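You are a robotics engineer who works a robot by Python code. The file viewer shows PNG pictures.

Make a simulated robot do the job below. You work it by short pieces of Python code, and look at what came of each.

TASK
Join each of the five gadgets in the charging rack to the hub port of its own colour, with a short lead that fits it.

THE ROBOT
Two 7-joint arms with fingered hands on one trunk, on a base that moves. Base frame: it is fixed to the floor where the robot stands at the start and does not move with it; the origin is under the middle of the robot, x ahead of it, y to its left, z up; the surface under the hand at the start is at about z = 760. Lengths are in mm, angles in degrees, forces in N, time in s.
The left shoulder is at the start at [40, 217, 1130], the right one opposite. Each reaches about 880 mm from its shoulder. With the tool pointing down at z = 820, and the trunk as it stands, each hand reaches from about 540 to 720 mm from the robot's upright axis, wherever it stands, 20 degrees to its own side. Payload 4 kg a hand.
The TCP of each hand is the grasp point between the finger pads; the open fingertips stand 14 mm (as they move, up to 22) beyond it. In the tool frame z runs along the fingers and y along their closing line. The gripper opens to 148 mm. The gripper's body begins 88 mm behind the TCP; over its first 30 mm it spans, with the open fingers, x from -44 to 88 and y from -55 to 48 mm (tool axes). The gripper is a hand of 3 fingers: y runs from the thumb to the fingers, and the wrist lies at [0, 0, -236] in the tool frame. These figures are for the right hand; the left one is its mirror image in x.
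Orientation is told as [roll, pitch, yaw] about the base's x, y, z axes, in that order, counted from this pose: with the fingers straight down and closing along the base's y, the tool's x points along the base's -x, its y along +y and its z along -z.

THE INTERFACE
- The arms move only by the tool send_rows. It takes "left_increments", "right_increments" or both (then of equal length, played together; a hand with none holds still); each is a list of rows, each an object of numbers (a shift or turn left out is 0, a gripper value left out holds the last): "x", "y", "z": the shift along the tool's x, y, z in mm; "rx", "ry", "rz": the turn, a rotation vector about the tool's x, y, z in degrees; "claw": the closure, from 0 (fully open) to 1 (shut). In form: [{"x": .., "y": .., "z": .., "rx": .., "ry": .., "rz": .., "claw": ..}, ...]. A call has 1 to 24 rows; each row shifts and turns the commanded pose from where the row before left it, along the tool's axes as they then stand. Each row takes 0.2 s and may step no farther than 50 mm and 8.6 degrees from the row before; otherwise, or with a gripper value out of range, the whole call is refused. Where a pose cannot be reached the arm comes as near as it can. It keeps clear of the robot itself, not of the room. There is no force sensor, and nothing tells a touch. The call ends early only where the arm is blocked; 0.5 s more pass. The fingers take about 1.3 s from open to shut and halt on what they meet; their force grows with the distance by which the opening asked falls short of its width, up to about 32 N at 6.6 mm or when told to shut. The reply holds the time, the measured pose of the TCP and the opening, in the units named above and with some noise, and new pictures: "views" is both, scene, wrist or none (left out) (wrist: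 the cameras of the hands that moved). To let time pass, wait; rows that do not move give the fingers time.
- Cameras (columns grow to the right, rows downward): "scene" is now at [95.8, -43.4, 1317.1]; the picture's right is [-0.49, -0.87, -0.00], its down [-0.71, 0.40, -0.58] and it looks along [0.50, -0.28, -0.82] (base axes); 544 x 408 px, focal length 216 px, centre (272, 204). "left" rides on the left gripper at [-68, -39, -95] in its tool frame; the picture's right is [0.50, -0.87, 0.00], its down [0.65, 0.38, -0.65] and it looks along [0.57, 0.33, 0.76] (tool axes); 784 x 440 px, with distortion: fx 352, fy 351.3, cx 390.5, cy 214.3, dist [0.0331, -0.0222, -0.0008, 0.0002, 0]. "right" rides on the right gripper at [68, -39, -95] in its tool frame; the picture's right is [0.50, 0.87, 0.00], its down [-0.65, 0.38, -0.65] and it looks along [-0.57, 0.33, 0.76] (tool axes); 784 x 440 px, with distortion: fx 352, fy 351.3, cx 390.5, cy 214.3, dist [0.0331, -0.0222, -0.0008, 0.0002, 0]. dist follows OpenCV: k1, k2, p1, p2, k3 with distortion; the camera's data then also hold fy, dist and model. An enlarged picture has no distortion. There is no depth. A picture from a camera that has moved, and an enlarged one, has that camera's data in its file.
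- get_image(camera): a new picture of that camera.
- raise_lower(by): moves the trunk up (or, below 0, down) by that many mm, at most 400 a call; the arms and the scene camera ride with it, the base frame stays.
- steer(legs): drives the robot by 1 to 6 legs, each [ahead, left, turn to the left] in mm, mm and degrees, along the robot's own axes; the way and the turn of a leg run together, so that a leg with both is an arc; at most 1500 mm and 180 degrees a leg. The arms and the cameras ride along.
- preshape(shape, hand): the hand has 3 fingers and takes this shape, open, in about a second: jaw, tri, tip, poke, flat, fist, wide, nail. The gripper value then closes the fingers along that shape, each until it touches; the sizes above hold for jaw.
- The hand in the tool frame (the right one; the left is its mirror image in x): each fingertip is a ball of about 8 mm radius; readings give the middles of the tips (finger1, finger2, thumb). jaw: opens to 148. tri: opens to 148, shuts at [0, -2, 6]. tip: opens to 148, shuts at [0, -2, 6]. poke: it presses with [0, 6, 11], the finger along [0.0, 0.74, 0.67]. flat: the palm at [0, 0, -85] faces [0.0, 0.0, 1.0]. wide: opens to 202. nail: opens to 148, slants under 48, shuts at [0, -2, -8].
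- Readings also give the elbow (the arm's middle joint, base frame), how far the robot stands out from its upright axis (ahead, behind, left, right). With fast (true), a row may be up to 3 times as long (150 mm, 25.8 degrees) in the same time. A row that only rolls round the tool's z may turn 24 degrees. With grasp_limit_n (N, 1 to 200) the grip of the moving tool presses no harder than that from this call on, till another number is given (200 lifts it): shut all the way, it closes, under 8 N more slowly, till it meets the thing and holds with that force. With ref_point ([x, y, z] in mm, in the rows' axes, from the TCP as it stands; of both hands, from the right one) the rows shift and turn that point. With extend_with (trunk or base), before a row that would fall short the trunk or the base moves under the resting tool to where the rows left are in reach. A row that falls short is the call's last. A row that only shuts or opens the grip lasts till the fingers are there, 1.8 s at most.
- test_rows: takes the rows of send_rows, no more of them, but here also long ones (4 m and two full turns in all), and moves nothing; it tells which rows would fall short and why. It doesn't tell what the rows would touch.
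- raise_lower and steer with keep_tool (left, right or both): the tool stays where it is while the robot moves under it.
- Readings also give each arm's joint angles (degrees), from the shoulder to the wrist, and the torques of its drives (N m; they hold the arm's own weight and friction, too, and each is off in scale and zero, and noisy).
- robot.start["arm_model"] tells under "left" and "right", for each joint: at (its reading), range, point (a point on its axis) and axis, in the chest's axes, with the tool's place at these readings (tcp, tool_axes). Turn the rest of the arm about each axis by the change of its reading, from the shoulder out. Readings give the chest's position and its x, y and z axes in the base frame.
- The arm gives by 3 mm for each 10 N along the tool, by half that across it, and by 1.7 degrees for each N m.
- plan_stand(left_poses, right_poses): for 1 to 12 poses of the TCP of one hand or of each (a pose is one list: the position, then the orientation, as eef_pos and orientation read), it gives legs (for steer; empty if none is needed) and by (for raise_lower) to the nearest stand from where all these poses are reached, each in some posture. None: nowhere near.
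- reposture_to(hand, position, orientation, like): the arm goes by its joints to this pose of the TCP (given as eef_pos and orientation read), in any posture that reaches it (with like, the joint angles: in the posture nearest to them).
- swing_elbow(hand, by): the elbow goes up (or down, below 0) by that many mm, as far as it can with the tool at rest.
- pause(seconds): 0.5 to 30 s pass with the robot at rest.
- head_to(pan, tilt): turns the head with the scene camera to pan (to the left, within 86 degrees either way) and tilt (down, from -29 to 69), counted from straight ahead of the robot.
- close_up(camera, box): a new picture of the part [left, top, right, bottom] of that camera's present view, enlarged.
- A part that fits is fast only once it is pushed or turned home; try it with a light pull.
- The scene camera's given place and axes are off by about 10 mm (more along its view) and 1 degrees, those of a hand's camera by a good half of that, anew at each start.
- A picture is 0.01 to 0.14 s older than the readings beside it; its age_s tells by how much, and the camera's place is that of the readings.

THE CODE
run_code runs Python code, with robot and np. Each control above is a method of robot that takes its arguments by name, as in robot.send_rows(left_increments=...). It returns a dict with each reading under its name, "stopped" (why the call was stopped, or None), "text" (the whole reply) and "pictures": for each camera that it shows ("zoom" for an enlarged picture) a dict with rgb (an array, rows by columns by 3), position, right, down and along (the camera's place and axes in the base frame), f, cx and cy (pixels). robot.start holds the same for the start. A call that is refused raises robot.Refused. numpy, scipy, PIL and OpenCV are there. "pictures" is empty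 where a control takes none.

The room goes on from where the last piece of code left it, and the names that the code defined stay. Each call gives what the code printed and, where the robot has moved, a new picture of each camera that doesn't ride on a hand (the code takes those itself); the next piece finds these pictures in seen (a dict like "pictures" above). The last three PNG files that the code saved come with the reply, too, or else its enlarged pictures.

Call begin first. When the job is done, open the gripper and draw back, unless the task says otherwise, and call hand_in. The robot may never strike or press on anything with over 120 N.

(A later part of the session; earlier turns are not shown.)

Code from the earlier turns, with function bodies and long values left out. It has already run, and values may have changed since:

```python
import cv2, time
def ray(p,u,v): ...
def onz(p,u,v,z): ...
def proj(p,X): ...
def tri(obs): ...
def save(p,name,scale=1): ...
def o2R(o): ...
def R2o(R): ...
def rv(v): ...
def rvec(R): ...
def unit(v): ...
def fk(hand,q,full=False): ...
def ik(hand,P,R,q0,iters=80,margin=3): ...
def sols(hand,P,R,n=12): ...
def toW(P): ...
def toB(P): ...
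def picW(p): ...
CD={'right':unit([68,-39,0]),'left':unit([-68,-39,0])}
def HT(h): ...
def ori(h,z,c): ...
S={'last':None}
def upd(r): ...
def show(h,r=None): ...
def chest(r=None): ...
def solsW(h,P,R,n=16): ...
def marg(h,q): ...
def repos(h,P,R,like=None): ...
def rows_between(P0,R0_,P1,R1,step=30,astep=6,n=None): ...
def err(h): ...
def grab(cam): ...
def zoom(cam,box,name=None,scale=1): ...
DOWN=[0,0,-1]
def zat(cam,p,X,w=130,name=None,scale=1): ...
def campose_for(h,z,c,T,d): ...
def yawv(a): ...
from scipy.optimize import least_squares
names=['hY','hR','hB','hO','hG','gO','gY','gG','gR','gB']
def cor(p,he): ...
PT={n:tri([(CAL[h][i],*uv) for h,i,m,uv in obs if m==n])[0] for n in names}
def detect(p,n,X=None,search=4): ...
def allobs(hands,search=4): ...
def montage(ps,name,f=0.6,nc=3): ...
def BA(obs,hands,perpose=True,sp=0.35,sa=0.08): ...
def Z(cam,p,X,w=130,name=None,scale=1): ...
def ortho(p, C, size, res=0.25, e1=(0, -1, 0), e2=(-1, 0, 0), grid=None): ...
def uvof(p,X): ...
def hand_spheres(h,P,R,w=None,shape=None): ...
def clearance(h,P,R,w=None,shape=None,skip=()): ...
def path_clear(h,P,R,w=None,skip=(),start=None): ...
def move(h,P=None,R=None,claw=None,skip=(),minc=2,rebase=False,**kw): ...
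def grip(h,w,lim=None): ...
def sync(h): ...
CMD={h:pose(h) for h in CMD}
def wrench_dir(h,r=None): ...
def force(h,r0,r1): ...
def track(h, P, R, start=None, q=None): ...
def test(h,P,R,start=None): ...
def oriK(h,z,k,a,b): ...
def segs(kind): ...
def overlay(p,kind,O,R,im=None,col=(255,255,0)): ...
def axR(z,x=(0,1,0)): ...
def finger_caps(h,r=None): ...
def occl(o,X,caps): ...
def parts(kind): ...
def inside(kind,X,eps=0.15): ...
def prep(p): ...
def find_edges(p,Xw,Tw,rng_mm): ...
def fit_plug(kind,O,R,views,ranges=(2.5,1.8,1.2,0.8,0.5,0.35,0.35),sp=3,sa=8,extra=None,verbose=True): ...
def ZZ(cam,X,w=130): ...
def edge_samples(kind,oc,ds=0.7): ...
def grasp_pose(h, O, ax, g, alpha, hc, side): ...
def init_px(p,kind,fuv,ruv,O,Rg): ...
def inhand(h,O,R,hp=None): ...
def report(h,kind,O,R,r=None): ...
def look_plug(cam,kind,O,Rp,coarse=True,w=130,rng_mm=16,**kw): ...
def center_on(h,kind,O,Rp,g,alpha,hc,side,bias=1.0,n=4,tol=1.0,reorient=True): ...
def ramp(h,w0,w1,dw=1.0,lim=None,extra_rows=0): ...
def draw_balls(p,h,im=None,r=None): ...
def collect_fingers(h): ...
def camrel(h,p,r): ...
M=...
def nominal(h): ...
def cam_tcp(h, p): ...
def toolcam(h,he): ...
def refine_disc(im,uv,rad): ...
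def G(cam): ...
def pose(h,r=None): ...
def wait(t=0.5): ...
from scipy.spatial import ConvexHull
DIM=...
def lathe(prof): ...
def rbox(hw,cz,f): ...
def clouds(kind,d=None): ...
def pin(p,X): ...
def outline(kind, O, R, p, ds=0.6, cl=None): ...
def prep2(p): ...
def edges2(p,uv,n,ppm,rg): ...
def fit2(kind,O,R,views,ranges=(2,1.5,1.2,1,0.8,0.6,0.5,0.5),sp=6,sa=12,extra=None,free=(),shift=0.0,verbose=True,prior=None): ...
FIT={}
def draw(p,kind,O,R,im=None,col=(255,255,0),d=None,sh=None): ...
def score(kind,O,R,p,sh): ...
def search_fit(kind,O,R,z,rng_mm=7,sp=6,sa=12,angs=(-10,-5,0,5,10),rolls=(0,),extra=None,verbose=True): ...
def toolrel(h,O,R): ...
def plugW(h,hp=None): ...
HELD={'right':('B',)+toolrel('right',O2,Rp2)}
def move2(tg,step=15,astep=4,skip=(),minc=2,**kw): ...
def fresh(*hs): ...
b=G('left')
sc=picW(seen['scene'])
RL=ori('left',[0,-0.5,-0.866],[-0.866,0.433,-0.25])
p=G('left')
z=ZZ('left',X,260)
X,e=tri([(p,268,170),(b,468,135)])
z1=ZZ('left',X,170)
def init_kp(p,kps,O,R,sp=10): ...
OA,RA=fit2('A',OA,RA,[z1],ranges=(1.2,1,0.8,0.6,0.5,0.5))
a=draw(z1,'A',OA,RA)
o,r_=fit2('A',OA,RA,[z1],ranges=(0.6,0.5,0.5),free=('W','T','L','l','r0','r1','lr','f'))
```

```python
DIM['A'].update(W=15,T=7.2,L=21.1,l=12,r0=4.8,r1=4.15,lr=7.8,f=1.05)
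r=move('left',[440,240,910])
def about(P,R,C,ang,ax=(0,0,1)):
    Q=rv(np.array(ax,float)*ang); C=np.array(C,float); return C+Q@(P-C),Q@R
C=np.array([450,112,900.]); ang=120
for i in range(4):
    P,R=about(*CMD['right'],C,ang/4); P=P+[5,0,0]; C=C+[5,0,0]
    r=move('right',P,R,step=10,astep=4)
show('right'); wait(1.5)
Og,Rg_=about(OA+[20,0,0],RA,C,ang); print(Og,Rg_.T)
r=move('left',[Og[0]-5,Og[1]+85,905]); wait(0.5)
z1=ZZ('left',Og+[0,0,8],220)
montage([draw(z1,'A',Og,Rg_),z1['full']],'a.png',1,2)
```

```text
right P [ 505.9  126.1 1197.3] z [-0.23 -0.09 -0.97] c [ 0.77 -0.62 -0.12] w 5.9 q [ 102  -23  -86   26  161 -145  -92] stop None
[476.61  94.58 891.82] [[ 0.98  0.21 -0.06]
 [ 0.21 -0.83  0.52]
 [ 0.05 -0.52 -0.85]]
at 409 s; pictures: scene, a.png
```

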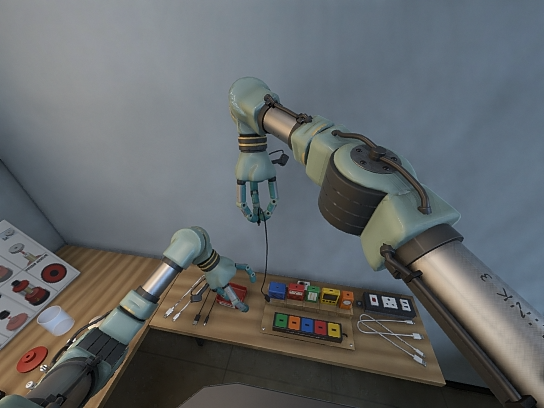

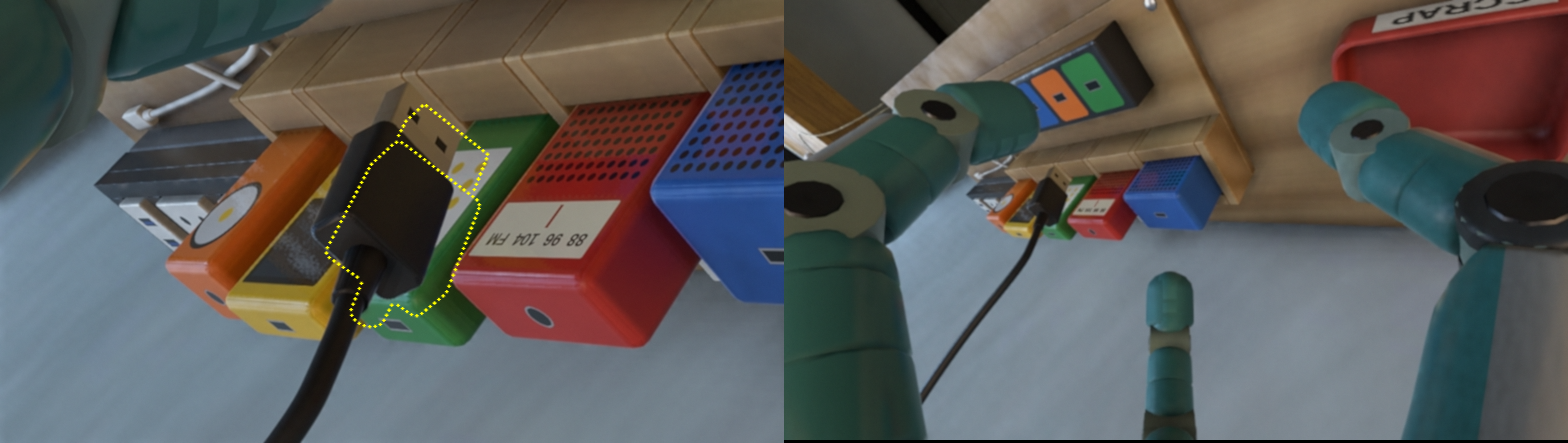

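```python
O,Rp=search_fit('A',Og,Rg_,z1,rng_mm=10)
d=np.array([-35,-30,5.]); r=move('right',CMD['right'][0]+d,step=8); show('right'); wait(1); O=O+d
g=Rp[:,1]*np.sign(Rp[2,1])
P,R=grasp_pose('left',O,Rp[:,2],g,4,13,1); print(P,R@CD['left'],R[:,2])
r=move('left',P-g*0+[0,45,0]-Rp[:,2]*10,R,claw=1-65/148,rebase=True,step=12); wait(1)
z,O,Rp=look_plug('left','A',O,Rp,w=170)
montage([draw(z,'A',O,Rp),z['full']],'a.png',1,2)
```

```text
fit [(114, 180)] O [474.41  88.46 888.73] axis [-0.06 -0.42 -0.9 ] x [ 1.   -0.06 -0.04]
right P [ 465.1  101.  1203.3] z [-0.23 -0.09 -0.97] c [ 0.77 -0.62 -0.12] w 5.9 q [ 104   -9  -89   58  162 -133  -83] stop None
[440.6   66.89 910.71] [-0.85  0.49 -0.21] [-0.06 -0.49 -0.87]
fit [(86, 152)] O [439.71  69.3  893.9 ] axis [ 0.   -0.49 -0.87] x [ 1.   -0.07  0.04]
fit [(82, 152)] O [439.6   69.64 894.1 ] axis [ 0.   -0.49 -0.87] x [ 1.   -0.07  0.04]
at 415 s; pictures: scene, a.png
```

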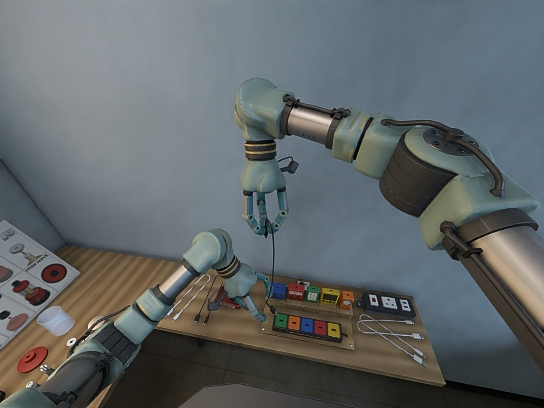

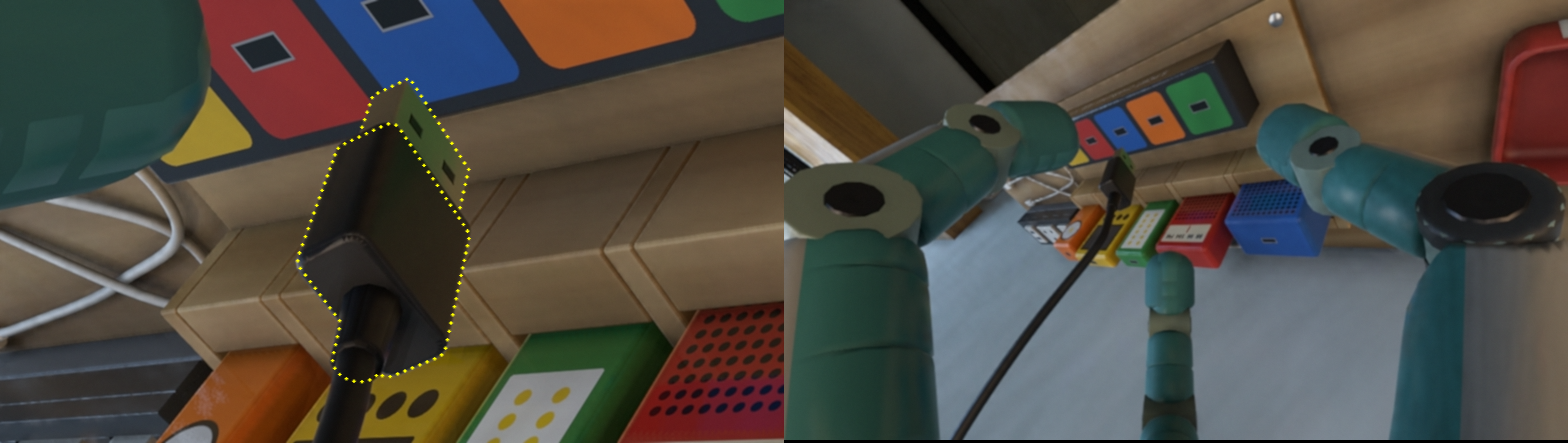

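```python
g=Rp[:,1]*np.sign(Rp[2,1])
z,O,Rp=center_on('left','A',O,Rp,g,4,12,1,bias=2.5,tol=1.0)
montage([draw(z,'A',O,Rp),z['full']],'a.png',1,2)
```

```text
off [  0.5 -39.7  -8.8]
fit [(95, 160)] O [438.79  69.94 894.15] axis [-0.01 -0.47 -0.88] x [ 1.   -0.04  0.01]
fit [(82, 136)] O [438.52  70.58 894.92] axis [ 0.01 -0.49 -0.87] x [ 1.   -0.04  0.04]
off [-2.1  1.2  1. ]
fit [(83, 142)] O [438.65  70.39 894.85] axis [ 0.01 -0.49 -0.87] x [ 1.   -0.04  0.04]
off [-0.  -0.3  0.3]
tips in plug frame [[-36.5, 21.1, -13.3], [34.2, 23.9, -12.7], [1.3, -38.1, -9.1]] mean [ -0.3   2.3 -11.7] | tilt 3.8 o [ 1.3  2.5 17.8] ax [0.02 0.06 1.  ] x [-0.85  0.53 -0.01]
at 421 s; pictures: scene, a.png
```

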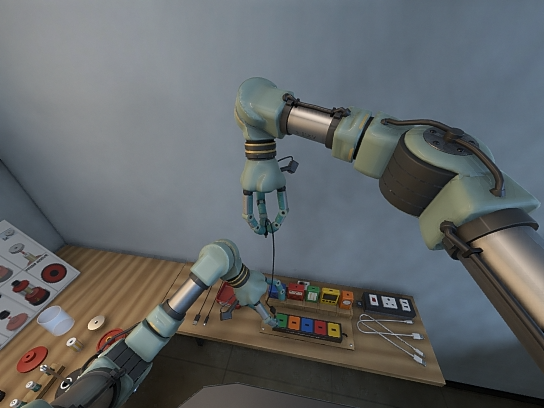

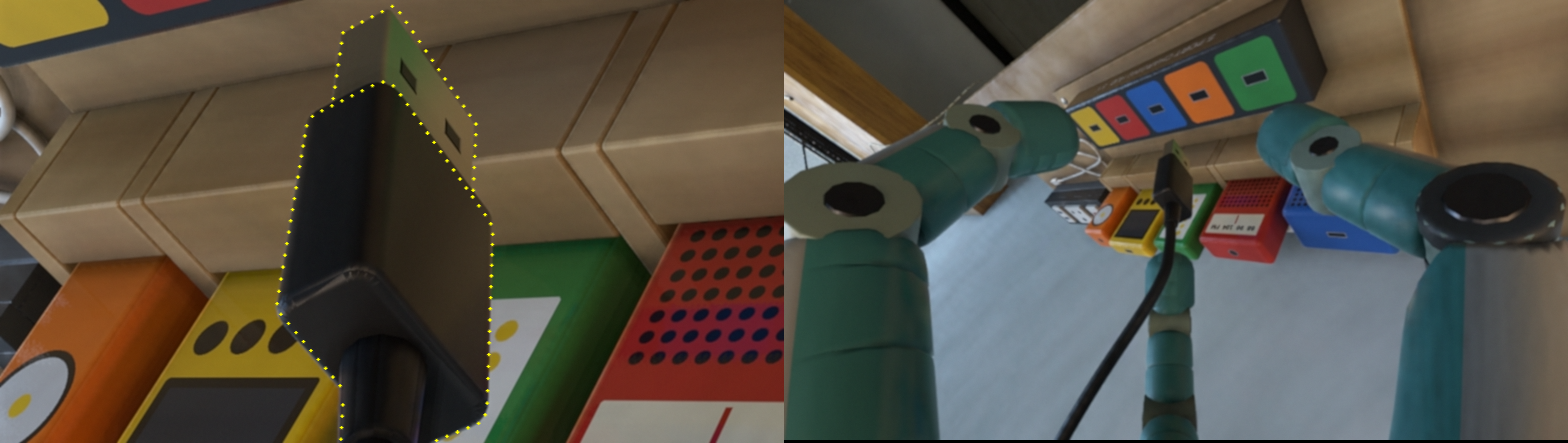

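```python
def close_on(h,kind,O,Rp,w0,w1,lim=10):
    ramp(h,w0,w1,2.0); wait(0.5)
    r=grip(h,0,2); r=wait(0.5); print(r[h+'_gripper_width'],r[h+'_fingertips'])
    r=grip(h,0,lim); r=wait(0.7); print(r[h+'_gripper_width'],r[h+'_fingertips'])
    z=ZZ(h,O-Rp[:,2]*7,170); O2,R2=search_fit(kind,O,Rp,z,rng_mm=3,sp=2.5,sa=8); report(h,kind,O2,R2)
    HELD[h]=(kind,)+toolrel(h,O2,R2); return z,O2,R2
z,O2,R2=close_on('left','A',O,Rp,65,30)
montage([draw(z,'A',O2,R2),z['full']],'a.png',1,2)
```

```text
10.3 [[-10.7, 7.1, 6.1], [10.2, 5.8, 5.9], [0.4, -13.5, 5.9]]
9.6 [[-9.0, 5.6, 5.0], [7.8, 5.0, 3.5], [0.4, -13.5, 5.9]]
fit [(44, 82)] O [438.94  72.23 896.03] axis [ 0.05 -0.61 -0.79] x [ 0.99  0.12 -0.03]
tips in plug frame [[-10.7, 8.0, -10.7], [5.9, 10.9, -11.3], [2.4, -8.8, -10.5]] mean [ -0.8   3.4 -10.8] | tilt 5.0 o [ 1.5  3.4 15.8] ax [-0.08 -0.03  1.  ] x [-0.74  0.67 -0.04]
at 429 s; pictures: scene, a.png
```

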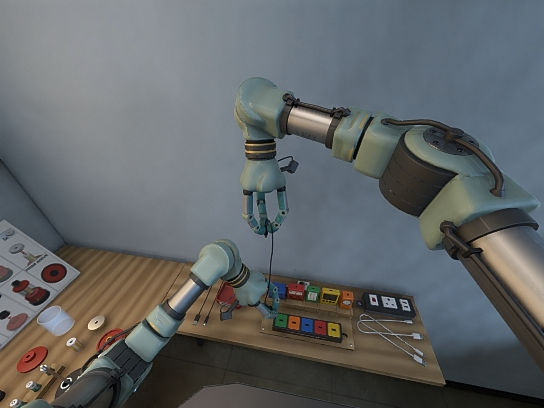

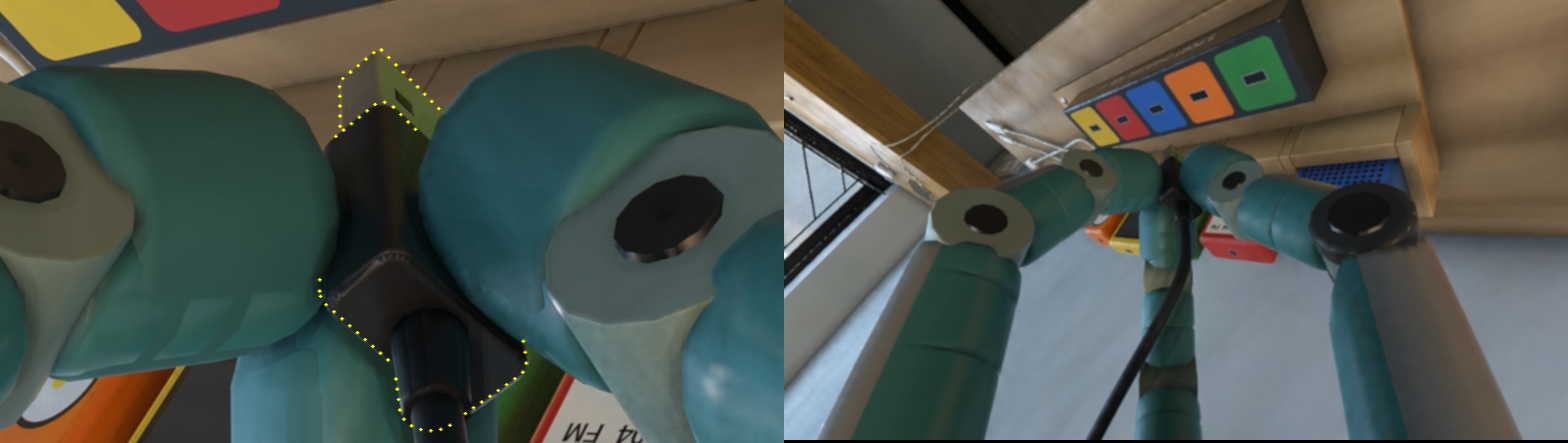

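```python
SY=unit([0.0098,1,0]); SX=np.cross(SY,[0,0,1.])
def hand_for(h,O,Rp):
    k,o,Rr=HELD[h]; Rh=Rp@Rr.T; return np.array(O,float)-Rh@o,Rh
def upright(h,ysign=None,yaw=0):
    # plug frame standing in a socket: z down, y toward +-X
    Rp=plugW(h)[1]; s_=ysign or np.sign(Rp[:,1]@SX); y=rv([0,0,yaw])@SX*s_; z=np.array([0,0,-1.]); return np.stack([np.cross(y,z),y,z],1)
def viewer(h,T,az,el,dist,up=20):
    hdir=-yawv(az); cam=np.array(T)+dist*(yawv(az)*np.cos(np.radians(el))+np.array([0,0,np.sin(np.radians(el))]))
    e=np.radians(-el+up-40.84); z=hdir*np.cos(e)+np.array([0,0,np.sin(e)]); c=hdir*np.sin(e)-np.array([0,0,np.cos(e)])
    return cam-78.3*c+95*z,ori(h,z,c)
fresh()
print(R2.T)
# right: back round and down
P,R=about(*CMD['right'],[455,80,900],-90); P=np.array([450,-20,1130.])
print(track('right',P,R)); r=move('right',P,R,step=12,astep=4)
Pv,Rv=viewer('right',PT['hO'],258,18,310); print(Pv)
ysg=np.sign(R2[2,1])
Pl,Rl=hand_for('left',PT['hO']+[0,0,52],upright('left',ysg)); print(Pl,Rl[:,2],Rl@CD['left'],track('left',Pl,Rl))
r=move('right',Pv+[0,0,90],Rv,step=12,astep=4); show('right')
r=move('left',Pl+[0,0,30],Rl,step=10,astep=4); show('left')
r=move('left',Pl); r=move('right',Pv,step=12); wait(1)
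a=zoom('scene',[190,200,410,365])
montage([G('left'),G('right'),a],'a.png',1,2)
```

```text
[[ 0.99  0.12 -0.03]
 [ 0.12 -0.79  0.61]
 [ 0.05 -0.61 -0.79]]
(array([ 105.,   24., -103.,  102.,  134.,  -82.,  -15.]), 4)
[ 427.53 -160.32  895.08]
[467.97   7.08 865.4 ] [-0.08 -0.04 -1.  ] [-0.67 -0.74  0.08] (array([  41.,    2.,  -48.,   79.,   88., -136.,   89.]), 25)
right P [ 430.1 -161.2  985.3] z [ 0.16  0.77 -0.62] c [-0.13 -0.61 -0.78] w 6.4 q [  58   64  -83  112  118  -39 -103] stop None
left P [467.7   7.3 894.4] z [-0.08 -0.04 -1.  ] c [-0.67 -0.74  0.08] w 9.7 q [  46    6  -54   84   98 -137   97] stop None
at 450 s; pictures: scene, a.png
```

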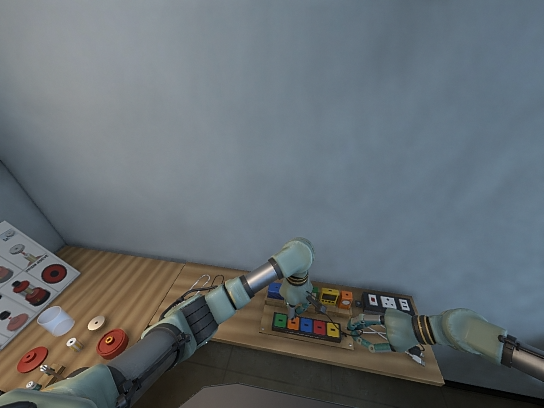

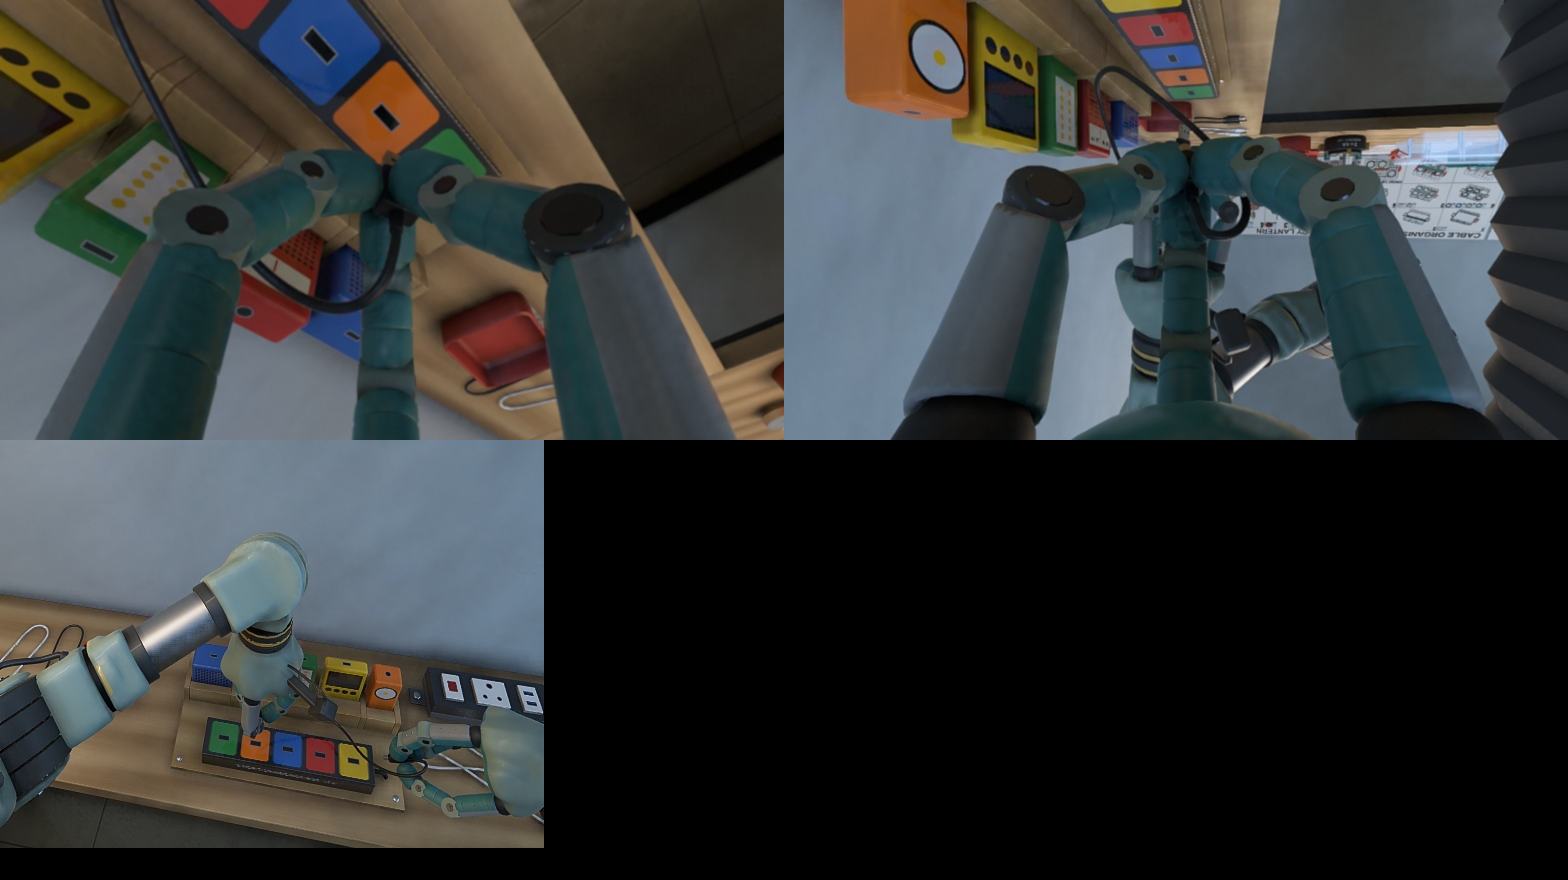

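```python
SOCK={'h':((14.8,7.05),(13.4,5.7)),'C':((10.95,5.15),(9.55,3.6)),'B':(7.9,6.6)}
def sock_type(n): return 'h' if n[0]=='h' else ('B' if n in('gO','gR') else 'C')
def sock_pts(n,ds=0.5):
    P=[];T=[]; t=sock_type(n)
    for q in SOCK[t]:
        if t=='B':
            for a in np.arange(0,2*np.pi,ds/(q/2)): P.append(PT[n]+q/2*np.array([np.cos(a),np.sin(a),0])); T.append([-np.sin(a),np.cos(a),0])
        else:
            for s_ in (-1,1):
                for u in np.arange(-q[0]/2+0.4,q[0]/2-0.3,ds): P.append(PT[n]+SY*u+SX*s_*q[1]/2); T.append(SY)
                for u in np.arange(-q[1]/2+0.4,q[1]/2-0.3,ds*0.6): P.append(PT[n]+SX*u+SY*s_*q[0]/2); T.append(SX)
    return np.array(P),np.array(T,float)
def sock_score(p,ns,plug,sh):
    # light rim between the outer and the inner outline: compare rim, inside and outside
    Pa=[];Pi=[];Po=[]
    for n in ns:
        P,T=sock_pts(n); k=len(P); t=sock_type(n); d=P-PT[n]
        if t=='B': a=np.linspace(0,2*np.pi,48,endpoint=False); e=np.stack([np.cos(a),np.sin(a),0*a],1); mid=PT[n]+e*3.62
        else:
            (a0,b0),(a1,b1)=SOCK[t]; A=(a0+a1)/4;B=(b0+b1)/4; mid=[];e=[]
            for s_ in(-1,1):
                for u in np.linspace(-A+1.2,A-1.2,14): mid.append(PT[n]+SY*u+SX*s_*B); e.append(SX*s_)
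                for u in np.linspace(-B+1.1,B-1.1,8): mid.append(PT[n]+SX*u+SY*s_*A); e.append(SY*s_)
            mid=np.array(mid);e=np.array(e)
        Pa.append(mid);Pi.append(mid-e*0.75);Po.append(mid+e*0.75)
    Pa,Pi,Po=map(np.vstack,(Pa,Pi,Po)); ok=visible(p,Pa,plug)
    if ok.sum()<6: return np.zeros(len(sh)),0
    lg=prep2(p); v=[]
    for Q in (Pa,Pi,Po):
        q=(pin(p,Q[ok])[None]+sh[:,None]).astype(np.float32); v.append(cv2.remap(lg,q[...,0],q[...,1],cv2.INTER_LINEAR,borderMode=cv2.BORDER_REPLICATE))
    s_=np.clip((v[0]-v[1]).min(2),-20,60)+0.5*np.clip(np.linalg.norm(v[0]-v[2],axis=2),0,60)-1.0*np.clip(np.ptp(v[0],axis=2)-25,0,60)
    return s_.mean(1),int(ok.sum())
def visible(p,X,plug,m=0.7):
    uv=pin(p,X); H,Wd=p['rgb'].shape[:2]; ok=(uv[:,0]>5)&(uv[:,0]<Wd-5)&(uv[:,1]>5)&(uv[:,1]<H-5)
    if p.get('caps') is not None: ok&=~occl(p['position'],X,p['caps'])
    if plug:
        kind,O,R=plug; ppm=p['f']/((O-p['position'])@p['along'])
        for c in clouds(kind):
            h=ConvexHull(pin(p,c@R.T+O)); ok&=(uv@h.equations[:,:2].T+h.equations[:,2]).max(1)>m*ppm
    return ok
def register(p,n,plug=None,rng=3.5,verbose=True):
    ns=[m for m in names if m[0]=='h'] if n[0]=='h' else [n]
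    ppm=p['f']/((PT[n]-p['position'])@p['along']); g=np.arange(-rng*ppm,rng*ppm,1.0); sh=np.stack(np.meshgrid(g,g),-1).reshape(-1,2)
    s_=np.concatenate([sock_score(p,ns,plug,sh[i:i+20000])[0] for i in range(0,len(sh),20000)]); b=sh[s_.argmax()]
    g=np.arange(-1.5,1.51,0.25); sh=b+np.stack(np.meshgrid(g,g),-1).reshape(-1,2); s_,k=sock_score(p,ns,plug,sh); b=sh[s_.argmax()]
    q=dict(p); dv=-(p['right']*b[0]+p['down']*b[1])/ppm; q['position']=p['position']+dv; q['reg']=dv; q['regq']=(s_.max(),k)
    if verbose: print('reg',n,(b/ppm).round(2),'score',round(float(s_.max()),1),'n',k)
    return q
def draw_sock(p,n,im):
    for m in ([k for k in names if k[0]=='h'] if n[0]=='h' else [n]):
        for uv in pin(p,sock_pts(m,1.0)[0]):
            if np.abs(uv).max()<3000: cv2.circle(im,tuple((uv*16).astype(int)),12,(0,255,255),-1,cv2.LINE_AA,4)
    return im
def tip_of(kind,O,R): return O+R[:,2]*DIM[kind]['l']
def describe(kind,O,R,n):
    t=tip_of(kind,O,R)-PT[n]; yaw=np.degrees(np.arctan2(R[:,0]@SX,R[:,0]@SY)); yaw=(yaw+90)%180-90
    print('tip-socket',t.round(2),'lean(x,y)',np.degrees(R[:2,2]).round(1),'yaw',round(-yaw,1) if kind!='B' else '')
    return t
def measure(h,n,w=150,wv=130,use_other=True,rng_mm=3,name='a.png',reg=True):
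    o='left' if h=='right' else 'right'; kind=HELD[h][0]; G(h); O,R=plugW(h); vs=[]
    if use_other: G(o)
    C=(tip_of(kind,O,R)+PT[n])/2 
    vs.append(ZZ(h,C*0.35+0.65*(O-R[:,2]*8),w))
    if use_other: vs.append(ZZ(o,C*0.6+0.4*O,wv))
    if reg: vs=[register(v,n,(kind,O,R)) for v in vs]
    O1=O+(vs[0]['reg'] if reg else 0)
    if use_other:
        # coarse shift in the other view along the own camera's line of sight
        vd=unit(O1-vs[0]['position']); best=(-1,0)
        for t in np.arange(-4,4.1,0.5):
            s_=score(kind,O1+vd*t,R,vs[1],np.array([[0,0],[3,0],[-3,0],[0,3],[0,-3.]])).max()
            if s_>best[0]: best=(s_,t)
        O1=O1+vd*best[1]
    O2,R2=fit2(kind,O1,R,vs,ranges=(1.6,1.3,1,0.8,0.6,0.5,0.5,0.4),sp=3 if use_other else 1.0,sa=6 if use_other else 2)
    P,Rh=pose(h); dv=vs[0]['reg'] if reg else 0
    HELD[h]=(kind,Rh.T@(O2-dv-P),Rh.T@R2); M['O'],M['R'],M['vs']=O2,R2,vs
    describe(kind,O2,R2,n); print('sd',FIT['sd'].round(2))
    montage([draw_sock(v,n,draw(v,kind,O2,R2)) for v in vs],name,1.25,1)
    return O2,R2
M={}
r=move('left',CMD['left'][0]+[0,0,-31]); wait(0.8); print(S['last']['left_fingertips'])
old=HELD['left']
O,Rp=measure('left','hO',w=170)
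```

```text
[[-8.0, 4.9, 4.3], [9.7, 5.0, 5.0], [0.1, -11.4, 4.7]]
reg hO [0.19 0.57] score 79.0 n 29
reg hO [-0.29 -0.57] score 54.2 n 106
fit [(11, 50), (27, 92)] O [463.23  10.85 816.42] axis [ 0.01  0.09 -1.  ] x [-0.18  0.98  0.09]
tip-socket [0.16 4.3  6.6 ] lean(x,y) [0.8 5.2] yaw 11.2
sd [0.08 0.17 0.12 0.49 0.68 0.74]
at 451 s; pictures: scene, a.png
```

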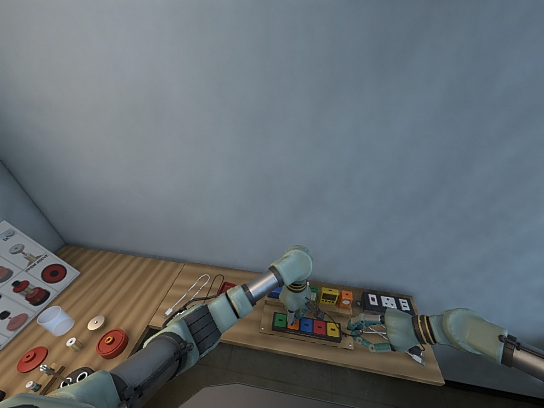

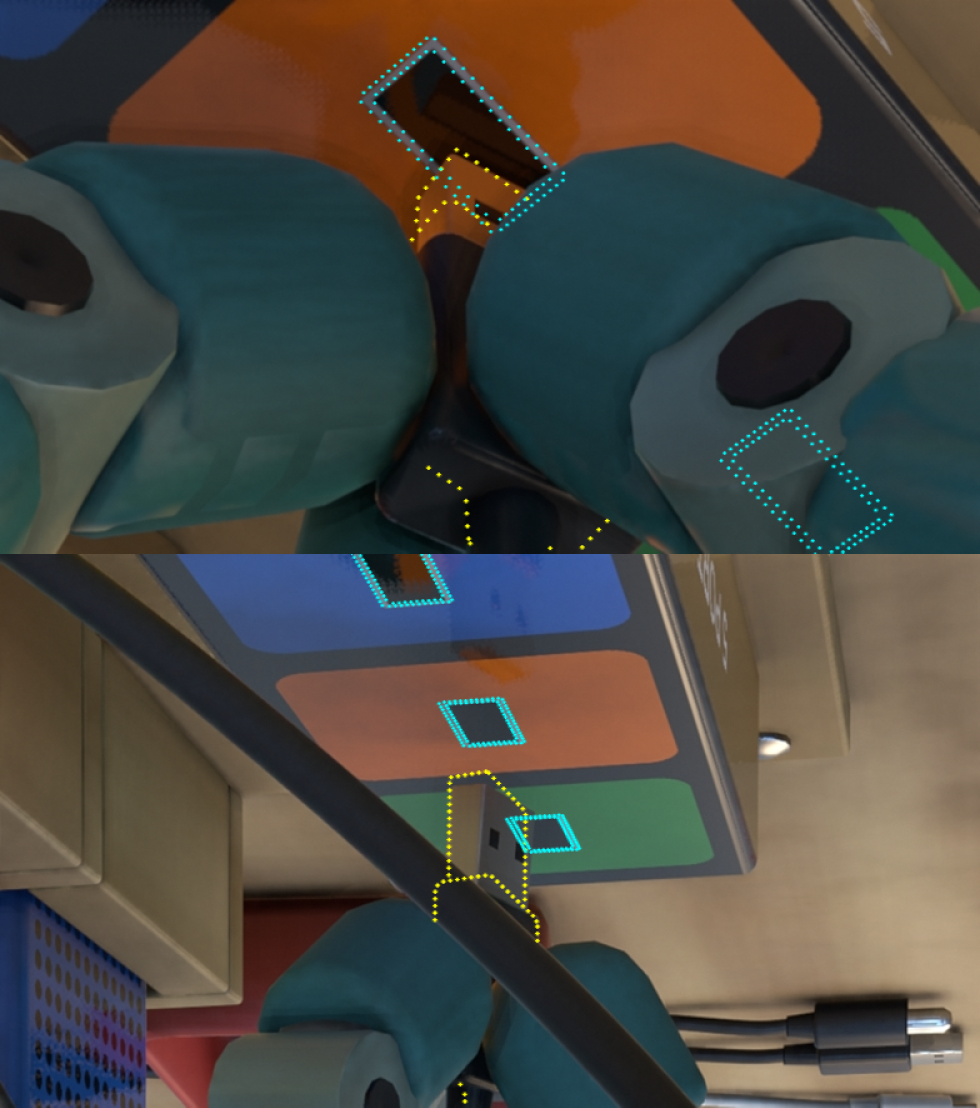

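```python
def kp_multi(lst,O,R,sp=10,sa=40):
    def f(x):
        Rn=R@rv(x[3:]); return np.concatenate([((pin(p,np.array([k[0] for k in kps],float)@Rn.T+O+x[:3])-np.array([k[1] for k in kps],float))/2).ravel() for p,kps in lst]+[x[:3]/sp,x[3:]/sa])
    s=least_squares(f,np.zeros(6)); print('kp res',(s.fun[:-6]*2).round(1)); return O+s.x[:3],R@rv(s.x[3:])
v0,v1=M['vs']; s_=1/1.25
k0=[((-6,-2.25,12),(457*s_,150*s_)),((-3.05,-2.25,6.6),(488*s_,213*s_)),((-7.2,-3.3,-20.8),(432*s_,435*s_)),((-7.2,3.3,-20.8),(378*s_,492*s_))]
k1=[(a,(b[0]*s_,(b[1]-554)*s_)) for a,b in [((-6,2.25,12),(450,776)),((-6,-2.25,12),(487,772)),((6,-2.25,12),(527,812)),((-3.05,-2.25,6.6),(494,838)),((3.05,-2.25,6.6),(521,852))]]
O,Rp=kp_multi([(v0,k0),(v1,k1)],M['O'],M['R']); describe('A',O,Rp,'hO'); report('left','A',O,Rp)
a=[draw(v,'A',O,Rp) for v in (v0,v1)]
wait(5); print(S['last']['left_fingertips'],S['last']['left_gripper_width'])
z=ZZ('left',O-Rp[:,2]*8,170)
montage(a+[draw(z,'A',O,Rp)],'a.png',1,2)
```

```text
kp res [-0.4 -0.4  2.3  0.2  3.3 -6.2 -4.9  7.   0.8  2.5  0.4  4.5  2.7 -3.2 -0.  -2.8 -4.1 -2.4]
tip-socket [-0.3   4.11  6.64] lean(x,y) [-5.3 -1.2] yaw 13.8
tips in plug frame [[-13.6, 1.3, -14.9], [2.3, 9.0, -13.9], [0.7, -9.9, -14.2]] mean [ -3.5   0.1 -14.3] | tilt 1.2 o [-2.3  4.  18.9] ax [-0.01  0.02  1.  ] x [-0.57  0.82 -0.02]
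[[-8.0, 4.9, 4.3], [9.6, 4.5, 4.5], [0.1, -11.4, 4.7]] 10.0
at 456 s; pictures: scene, a.png
```

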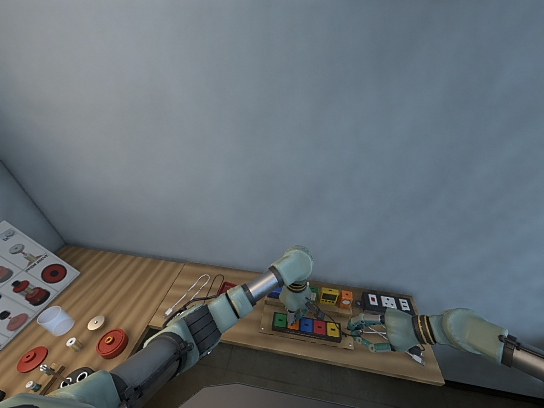

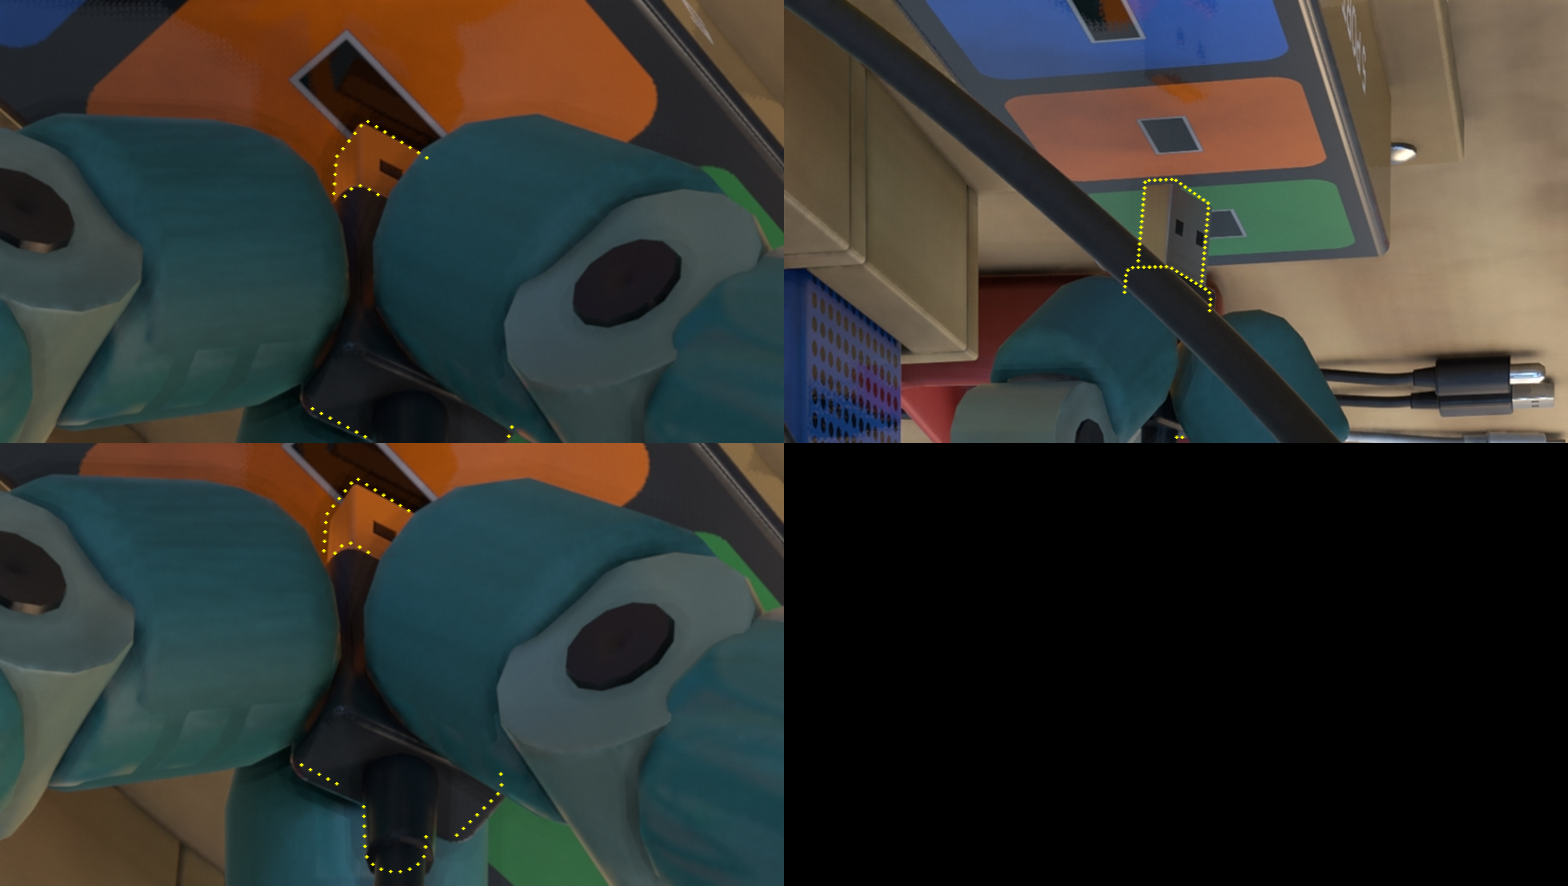

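```python
def set_held(h,O,R,v):
    P,Rh=v['hand']; dv=v.get('reg',0); HELD[h]=(HELD[h][0],Rh.T@(O-dv-P),Rh.T@R)
def align(h,n,O,R,hgt,gain=1.0,rot=True,dxy=(0,0),step=3):
    # turn about the plug's tip and shift, so that the tip stands hgt over the socket
    kind=HELD[h][0]; t=tip_of(kind,O,R); z=np.array([0,0,-1.])
    if kind=='B':
        w=np.cross(R[:,2],z); Q=rv(np.degrees(w*np.arcsin(min(1,np.linalg.norm(w)))/(np.linalg.norm(w)+1e-9))*gain)
    else:
        y=SX*np.sign(R[:,1]@SX); Q=rv(rvec(np.stack([np.cross(y,z),y,z],1)@R.T)*gain)
    if not rot: Q=np.eye(3)
    Pc,Rc=CMD[h]; tc=Pc+Rc@(HELD[h][1]+HELD[h][2][:,2]*DIM[kind]['l'])
    d=PT[n]+[dxy[0],dxy[1],hgt]-t
    return move(h,tc+d+Q@(Pc-tc),Q@Rc,step=step,astep=2,skip=('hub',n))
O,Rp=fit2('A',O,Rp,[v0,v1],ranges=(0.6,0.5,0.4),sp=0.5,sa=2); describe('A',O,Rp,'hO')
set_held('left',O,Rp,v0); print(HELD['left'][1],HELD['left'][2].T)
r=align('left','hO',O,Rp,6); r=move('right',CMD['right'][0]+[-12,0,-6]); wait(0.8)
O,Rp=measure('left','hO',w=190); print(HELD['left'][1],HELD['left'][2].T)
```

```text
fit [(22, 41), (23, 93)] O [464.05  12.06 816.42] axis [-0.09 -0.03 -1.  ] x [-0.21  0.98 -0.01]
tip-socket [-0.26  4.05  6.59] lean(x,y) [-5.1 -1.7] yaw 12.9
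[ 4.49 -2.28 18.6 ] [[ 0.91 -0.41 -0.01]
 [ 0.41  0.91  0.  ]
 [ 0.01 -0.01  1.  ]]
reg hO [ 0.6  -0.21] score 86.4 n 21
reg hO [-0.57 -0.54] score 27.8 n 132
fit [(33, 60), (28, 79)] O [463.02   7.3  816.26] axis [-0.03  0.   -1.  ] x [-0.1   0.99  0.  ]
tip-socket [-0.52 -0.34  6.39] lean(x,y) [-1.5  0.1] yaw 6.4
sd [0.06 0.09 0.09 0.32 0.27 0.63]
[ 4.16 -2.93 18.44] [[ 0.86 -0.51 -0.02]
 [ 0.51  0.86  0.03]
 [ 0.01 -0.04  1.  ]]
at 460 s; pictures: scene, a.png
```

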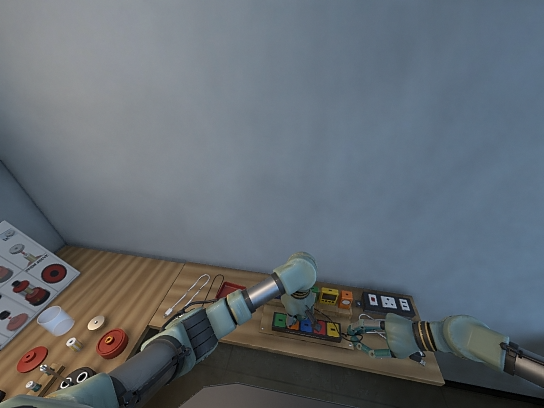

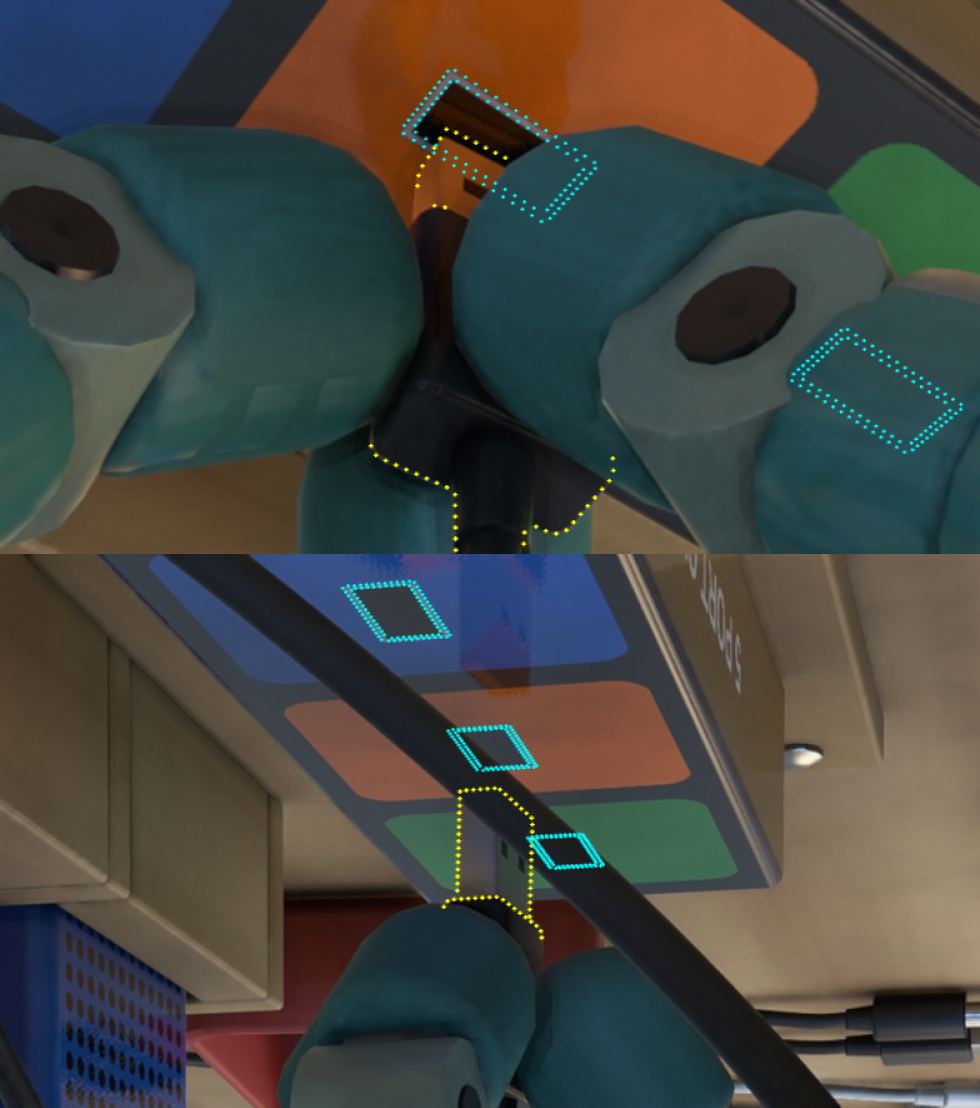

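```python
r=align('left','hO',O,Rp,5); r=move('right',CMD['right'][0]+[24,0,14]); wait(0.8)
O,Rp=measure('left','hO',w=190); print(HELD['left'][1],HELD['left'][2].T,S['last']['left_fingertips'])
```

```text
reg hO [0.6 0.2] score 78.3 n 22
reg hO [0.04 1.52] score 47.5 n 109
fit [(45, 59), (33, 55)] O [463.3    7.35 814.93] axis [ 0.04  0.02 -1.  ] x [0.03 1.   0.02]
tip-socket [ 0.5  -0.1   5.07] lean(x,y) [2.1 1. ] yaw -1.0
sd [0.06 0.08 0.09 0.24 0.22 0.48]
[ 3.27 -3.3  16.58] [[ 0.87 -0.5  -0.04]
 [ 0.5   0.87 -0.01]
 [ 0.04 -0.02  1.  ]] [[-7.3, 4.6, 5.8], [9.9, 5.1, 5.1], [-0.3, -10.4, 5.2]]
at 463 s; pictures: scene, a.png
```

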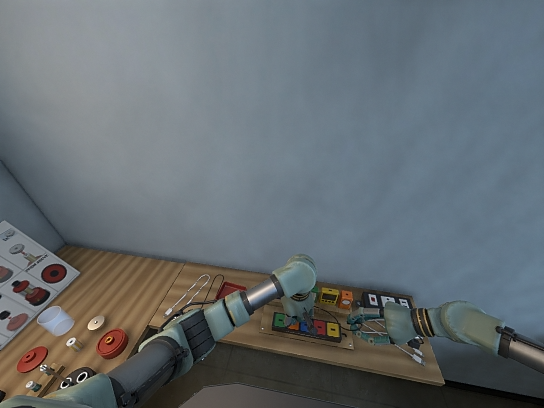

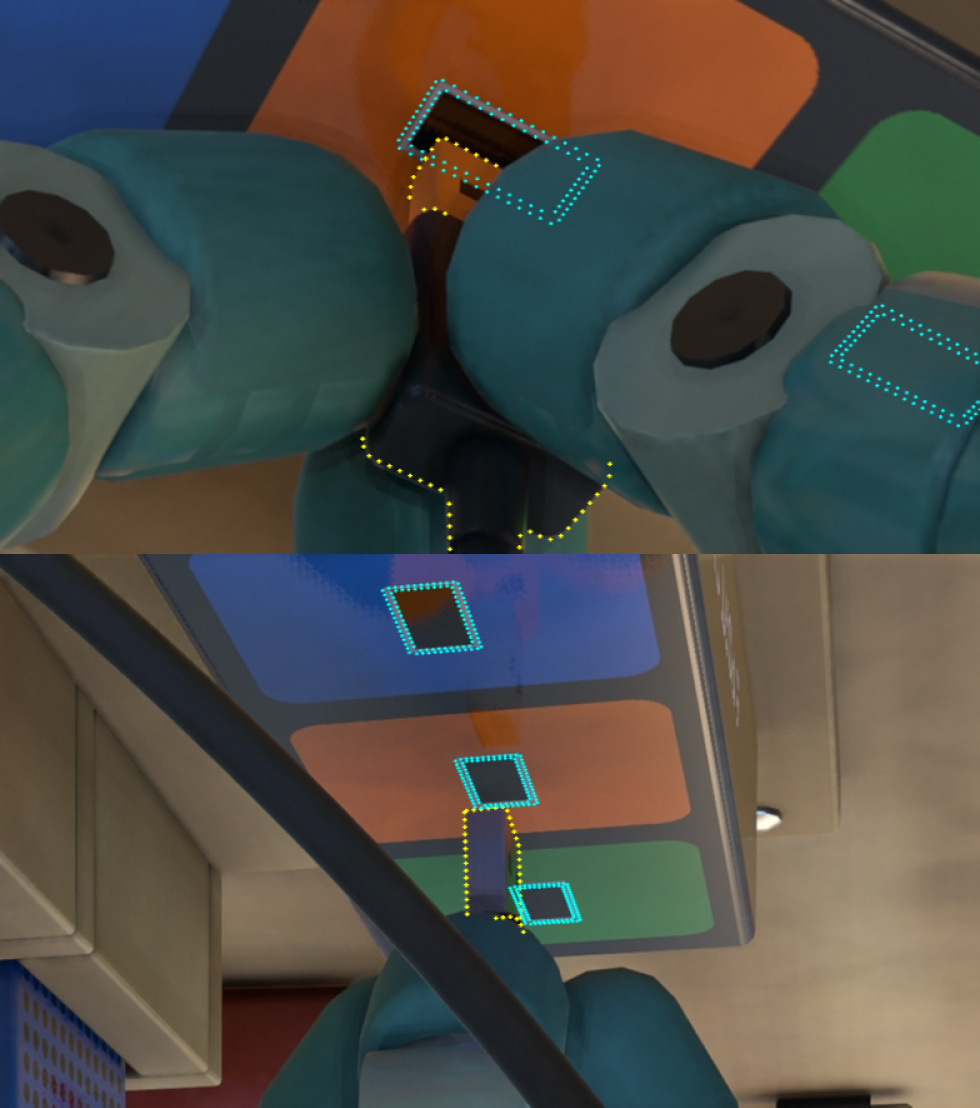

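```python
def avg_tq(h,n=2):
    rs=[wait(0.5) for i in range(n)]; r=dict(rs[-1]); r[h+'_joint torques']=np.mean([x[h+'_joint torques'] for x in rs],0); return r
def down(h,n,total,step=1.5,fmax=8,ref=None,dxy=(0,0)):
    ref=ref or M.get('ref'); done=0
    while done<total-1e-6:
        d=min(step,total-done); done+=d
        move(h,CMD[h][0]+[dxy[0]*d/total,dxy[1]*d/total,-d],skip=('hub','rack',n,'gO','gY','gG','gR','gB')); r=avg_tq(h,1); F=force(h,ref,r); G(h)
        O,R=plugW(h); t=tip_of(HELD[h][0],O,R)+M['vs'][0].get('reg',0)-PT[n]
        print('down %.1f'%done,'F',F.round(1),'tip(hand)',t.round(1),'lag',(pose(h)[0]-CMD[h][0]).round(1),r[h+'_gripper_width'])
        if F[2]>fmax: return False
    return True
def peek(h,n,w=190,wv=130,name='a.png'):
    o='left' if h=='right' else 'right'
    a=ZZ(h,PT[n]+[0,0,8],w); b=ZZ(o,PT[n]+[0,0,8],wv); montage([a,b],name,1,2); return a,b
r=align('left','hO',O,Rp,3,gain=0.5); M['ref']=avg_tq('left',3)
down('left','hO',7.5,1.5,6)
a,b=peek('left','hO')
```

```text
down 1.5 F [ 0.  -0.1 -1.1] tip(hand) [-1.6 -1.6  3.4] lag [-1.4 -0.4  1.1] 9.2
down 3.0 F [0.1 0.  0.2] tip(hand) [ 0.1 -1.1  2.1] lag [0.3 0.1 1.3] 8.9
down 4.5 F [ 0.4 -0.  -0.3] tip(hand) [-1.3 -0.1 -0.9] lag [-1.1  1.1 -0.2] 8.9
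down 6.0 F [0.3 0.5 1.6] tip(hand) [-1.4 -0.9 -0.9] lag [-1.2  0.3  1.3] 9.4
down 7.5 F [0.3 0.9 2.7] tip(hand) [ 0.9 -0.1 -1.7] lag [1.  1.1 2. ] 9.9
at 472 s; pictures: scene, a.png
```

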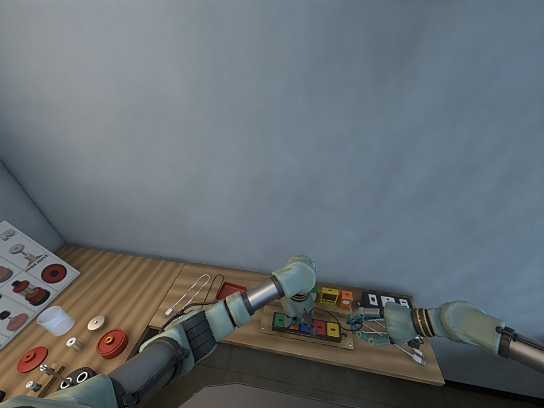

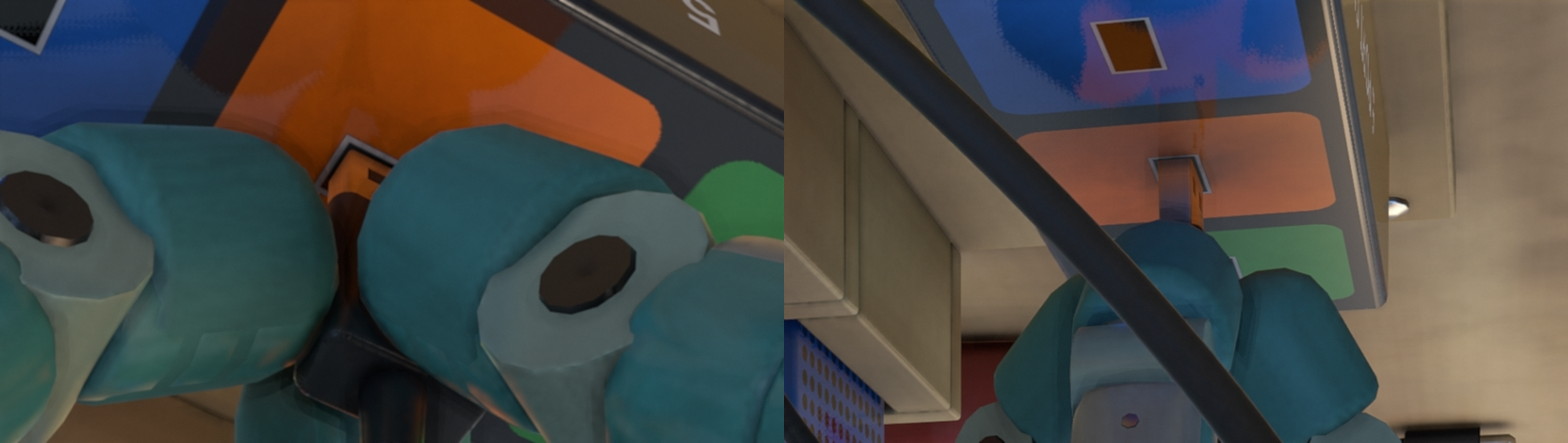

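```python
down('left','hO',6,1.5,12)
a,b=peek('left','hO'); print(S['last']['left_fingertips'])
```

```text
down 1.5 F [0.  0.7 3.9] tip(hand) [-0.3 -1.  -3.7] lag [-0.1  0.2  1.5] 9.5
down 3.0 F [0.2 0.8 5.4] tip(hand) [-0.  -1.2 -4.4] lag [0.1 0.1 2.3] 9.8
down 4.5 F [0.2 0.1 4.6] tip(hand) [-0.  -1.  -4.6] lag [0.1 0.2 3.6] 9.9
down 6.0 F [-0.2  0.9  7.4] tip(hand) [ 0.5 -1.8 -6. ] lag [ 0.6 -0.6  3.7] 10.5
[[-7.4, 5.0, 3.3], [8.6, 5.0, 5.2], [0.2, -10.3, 3.8]]
at 477 s; pictures: scene, a.png
```

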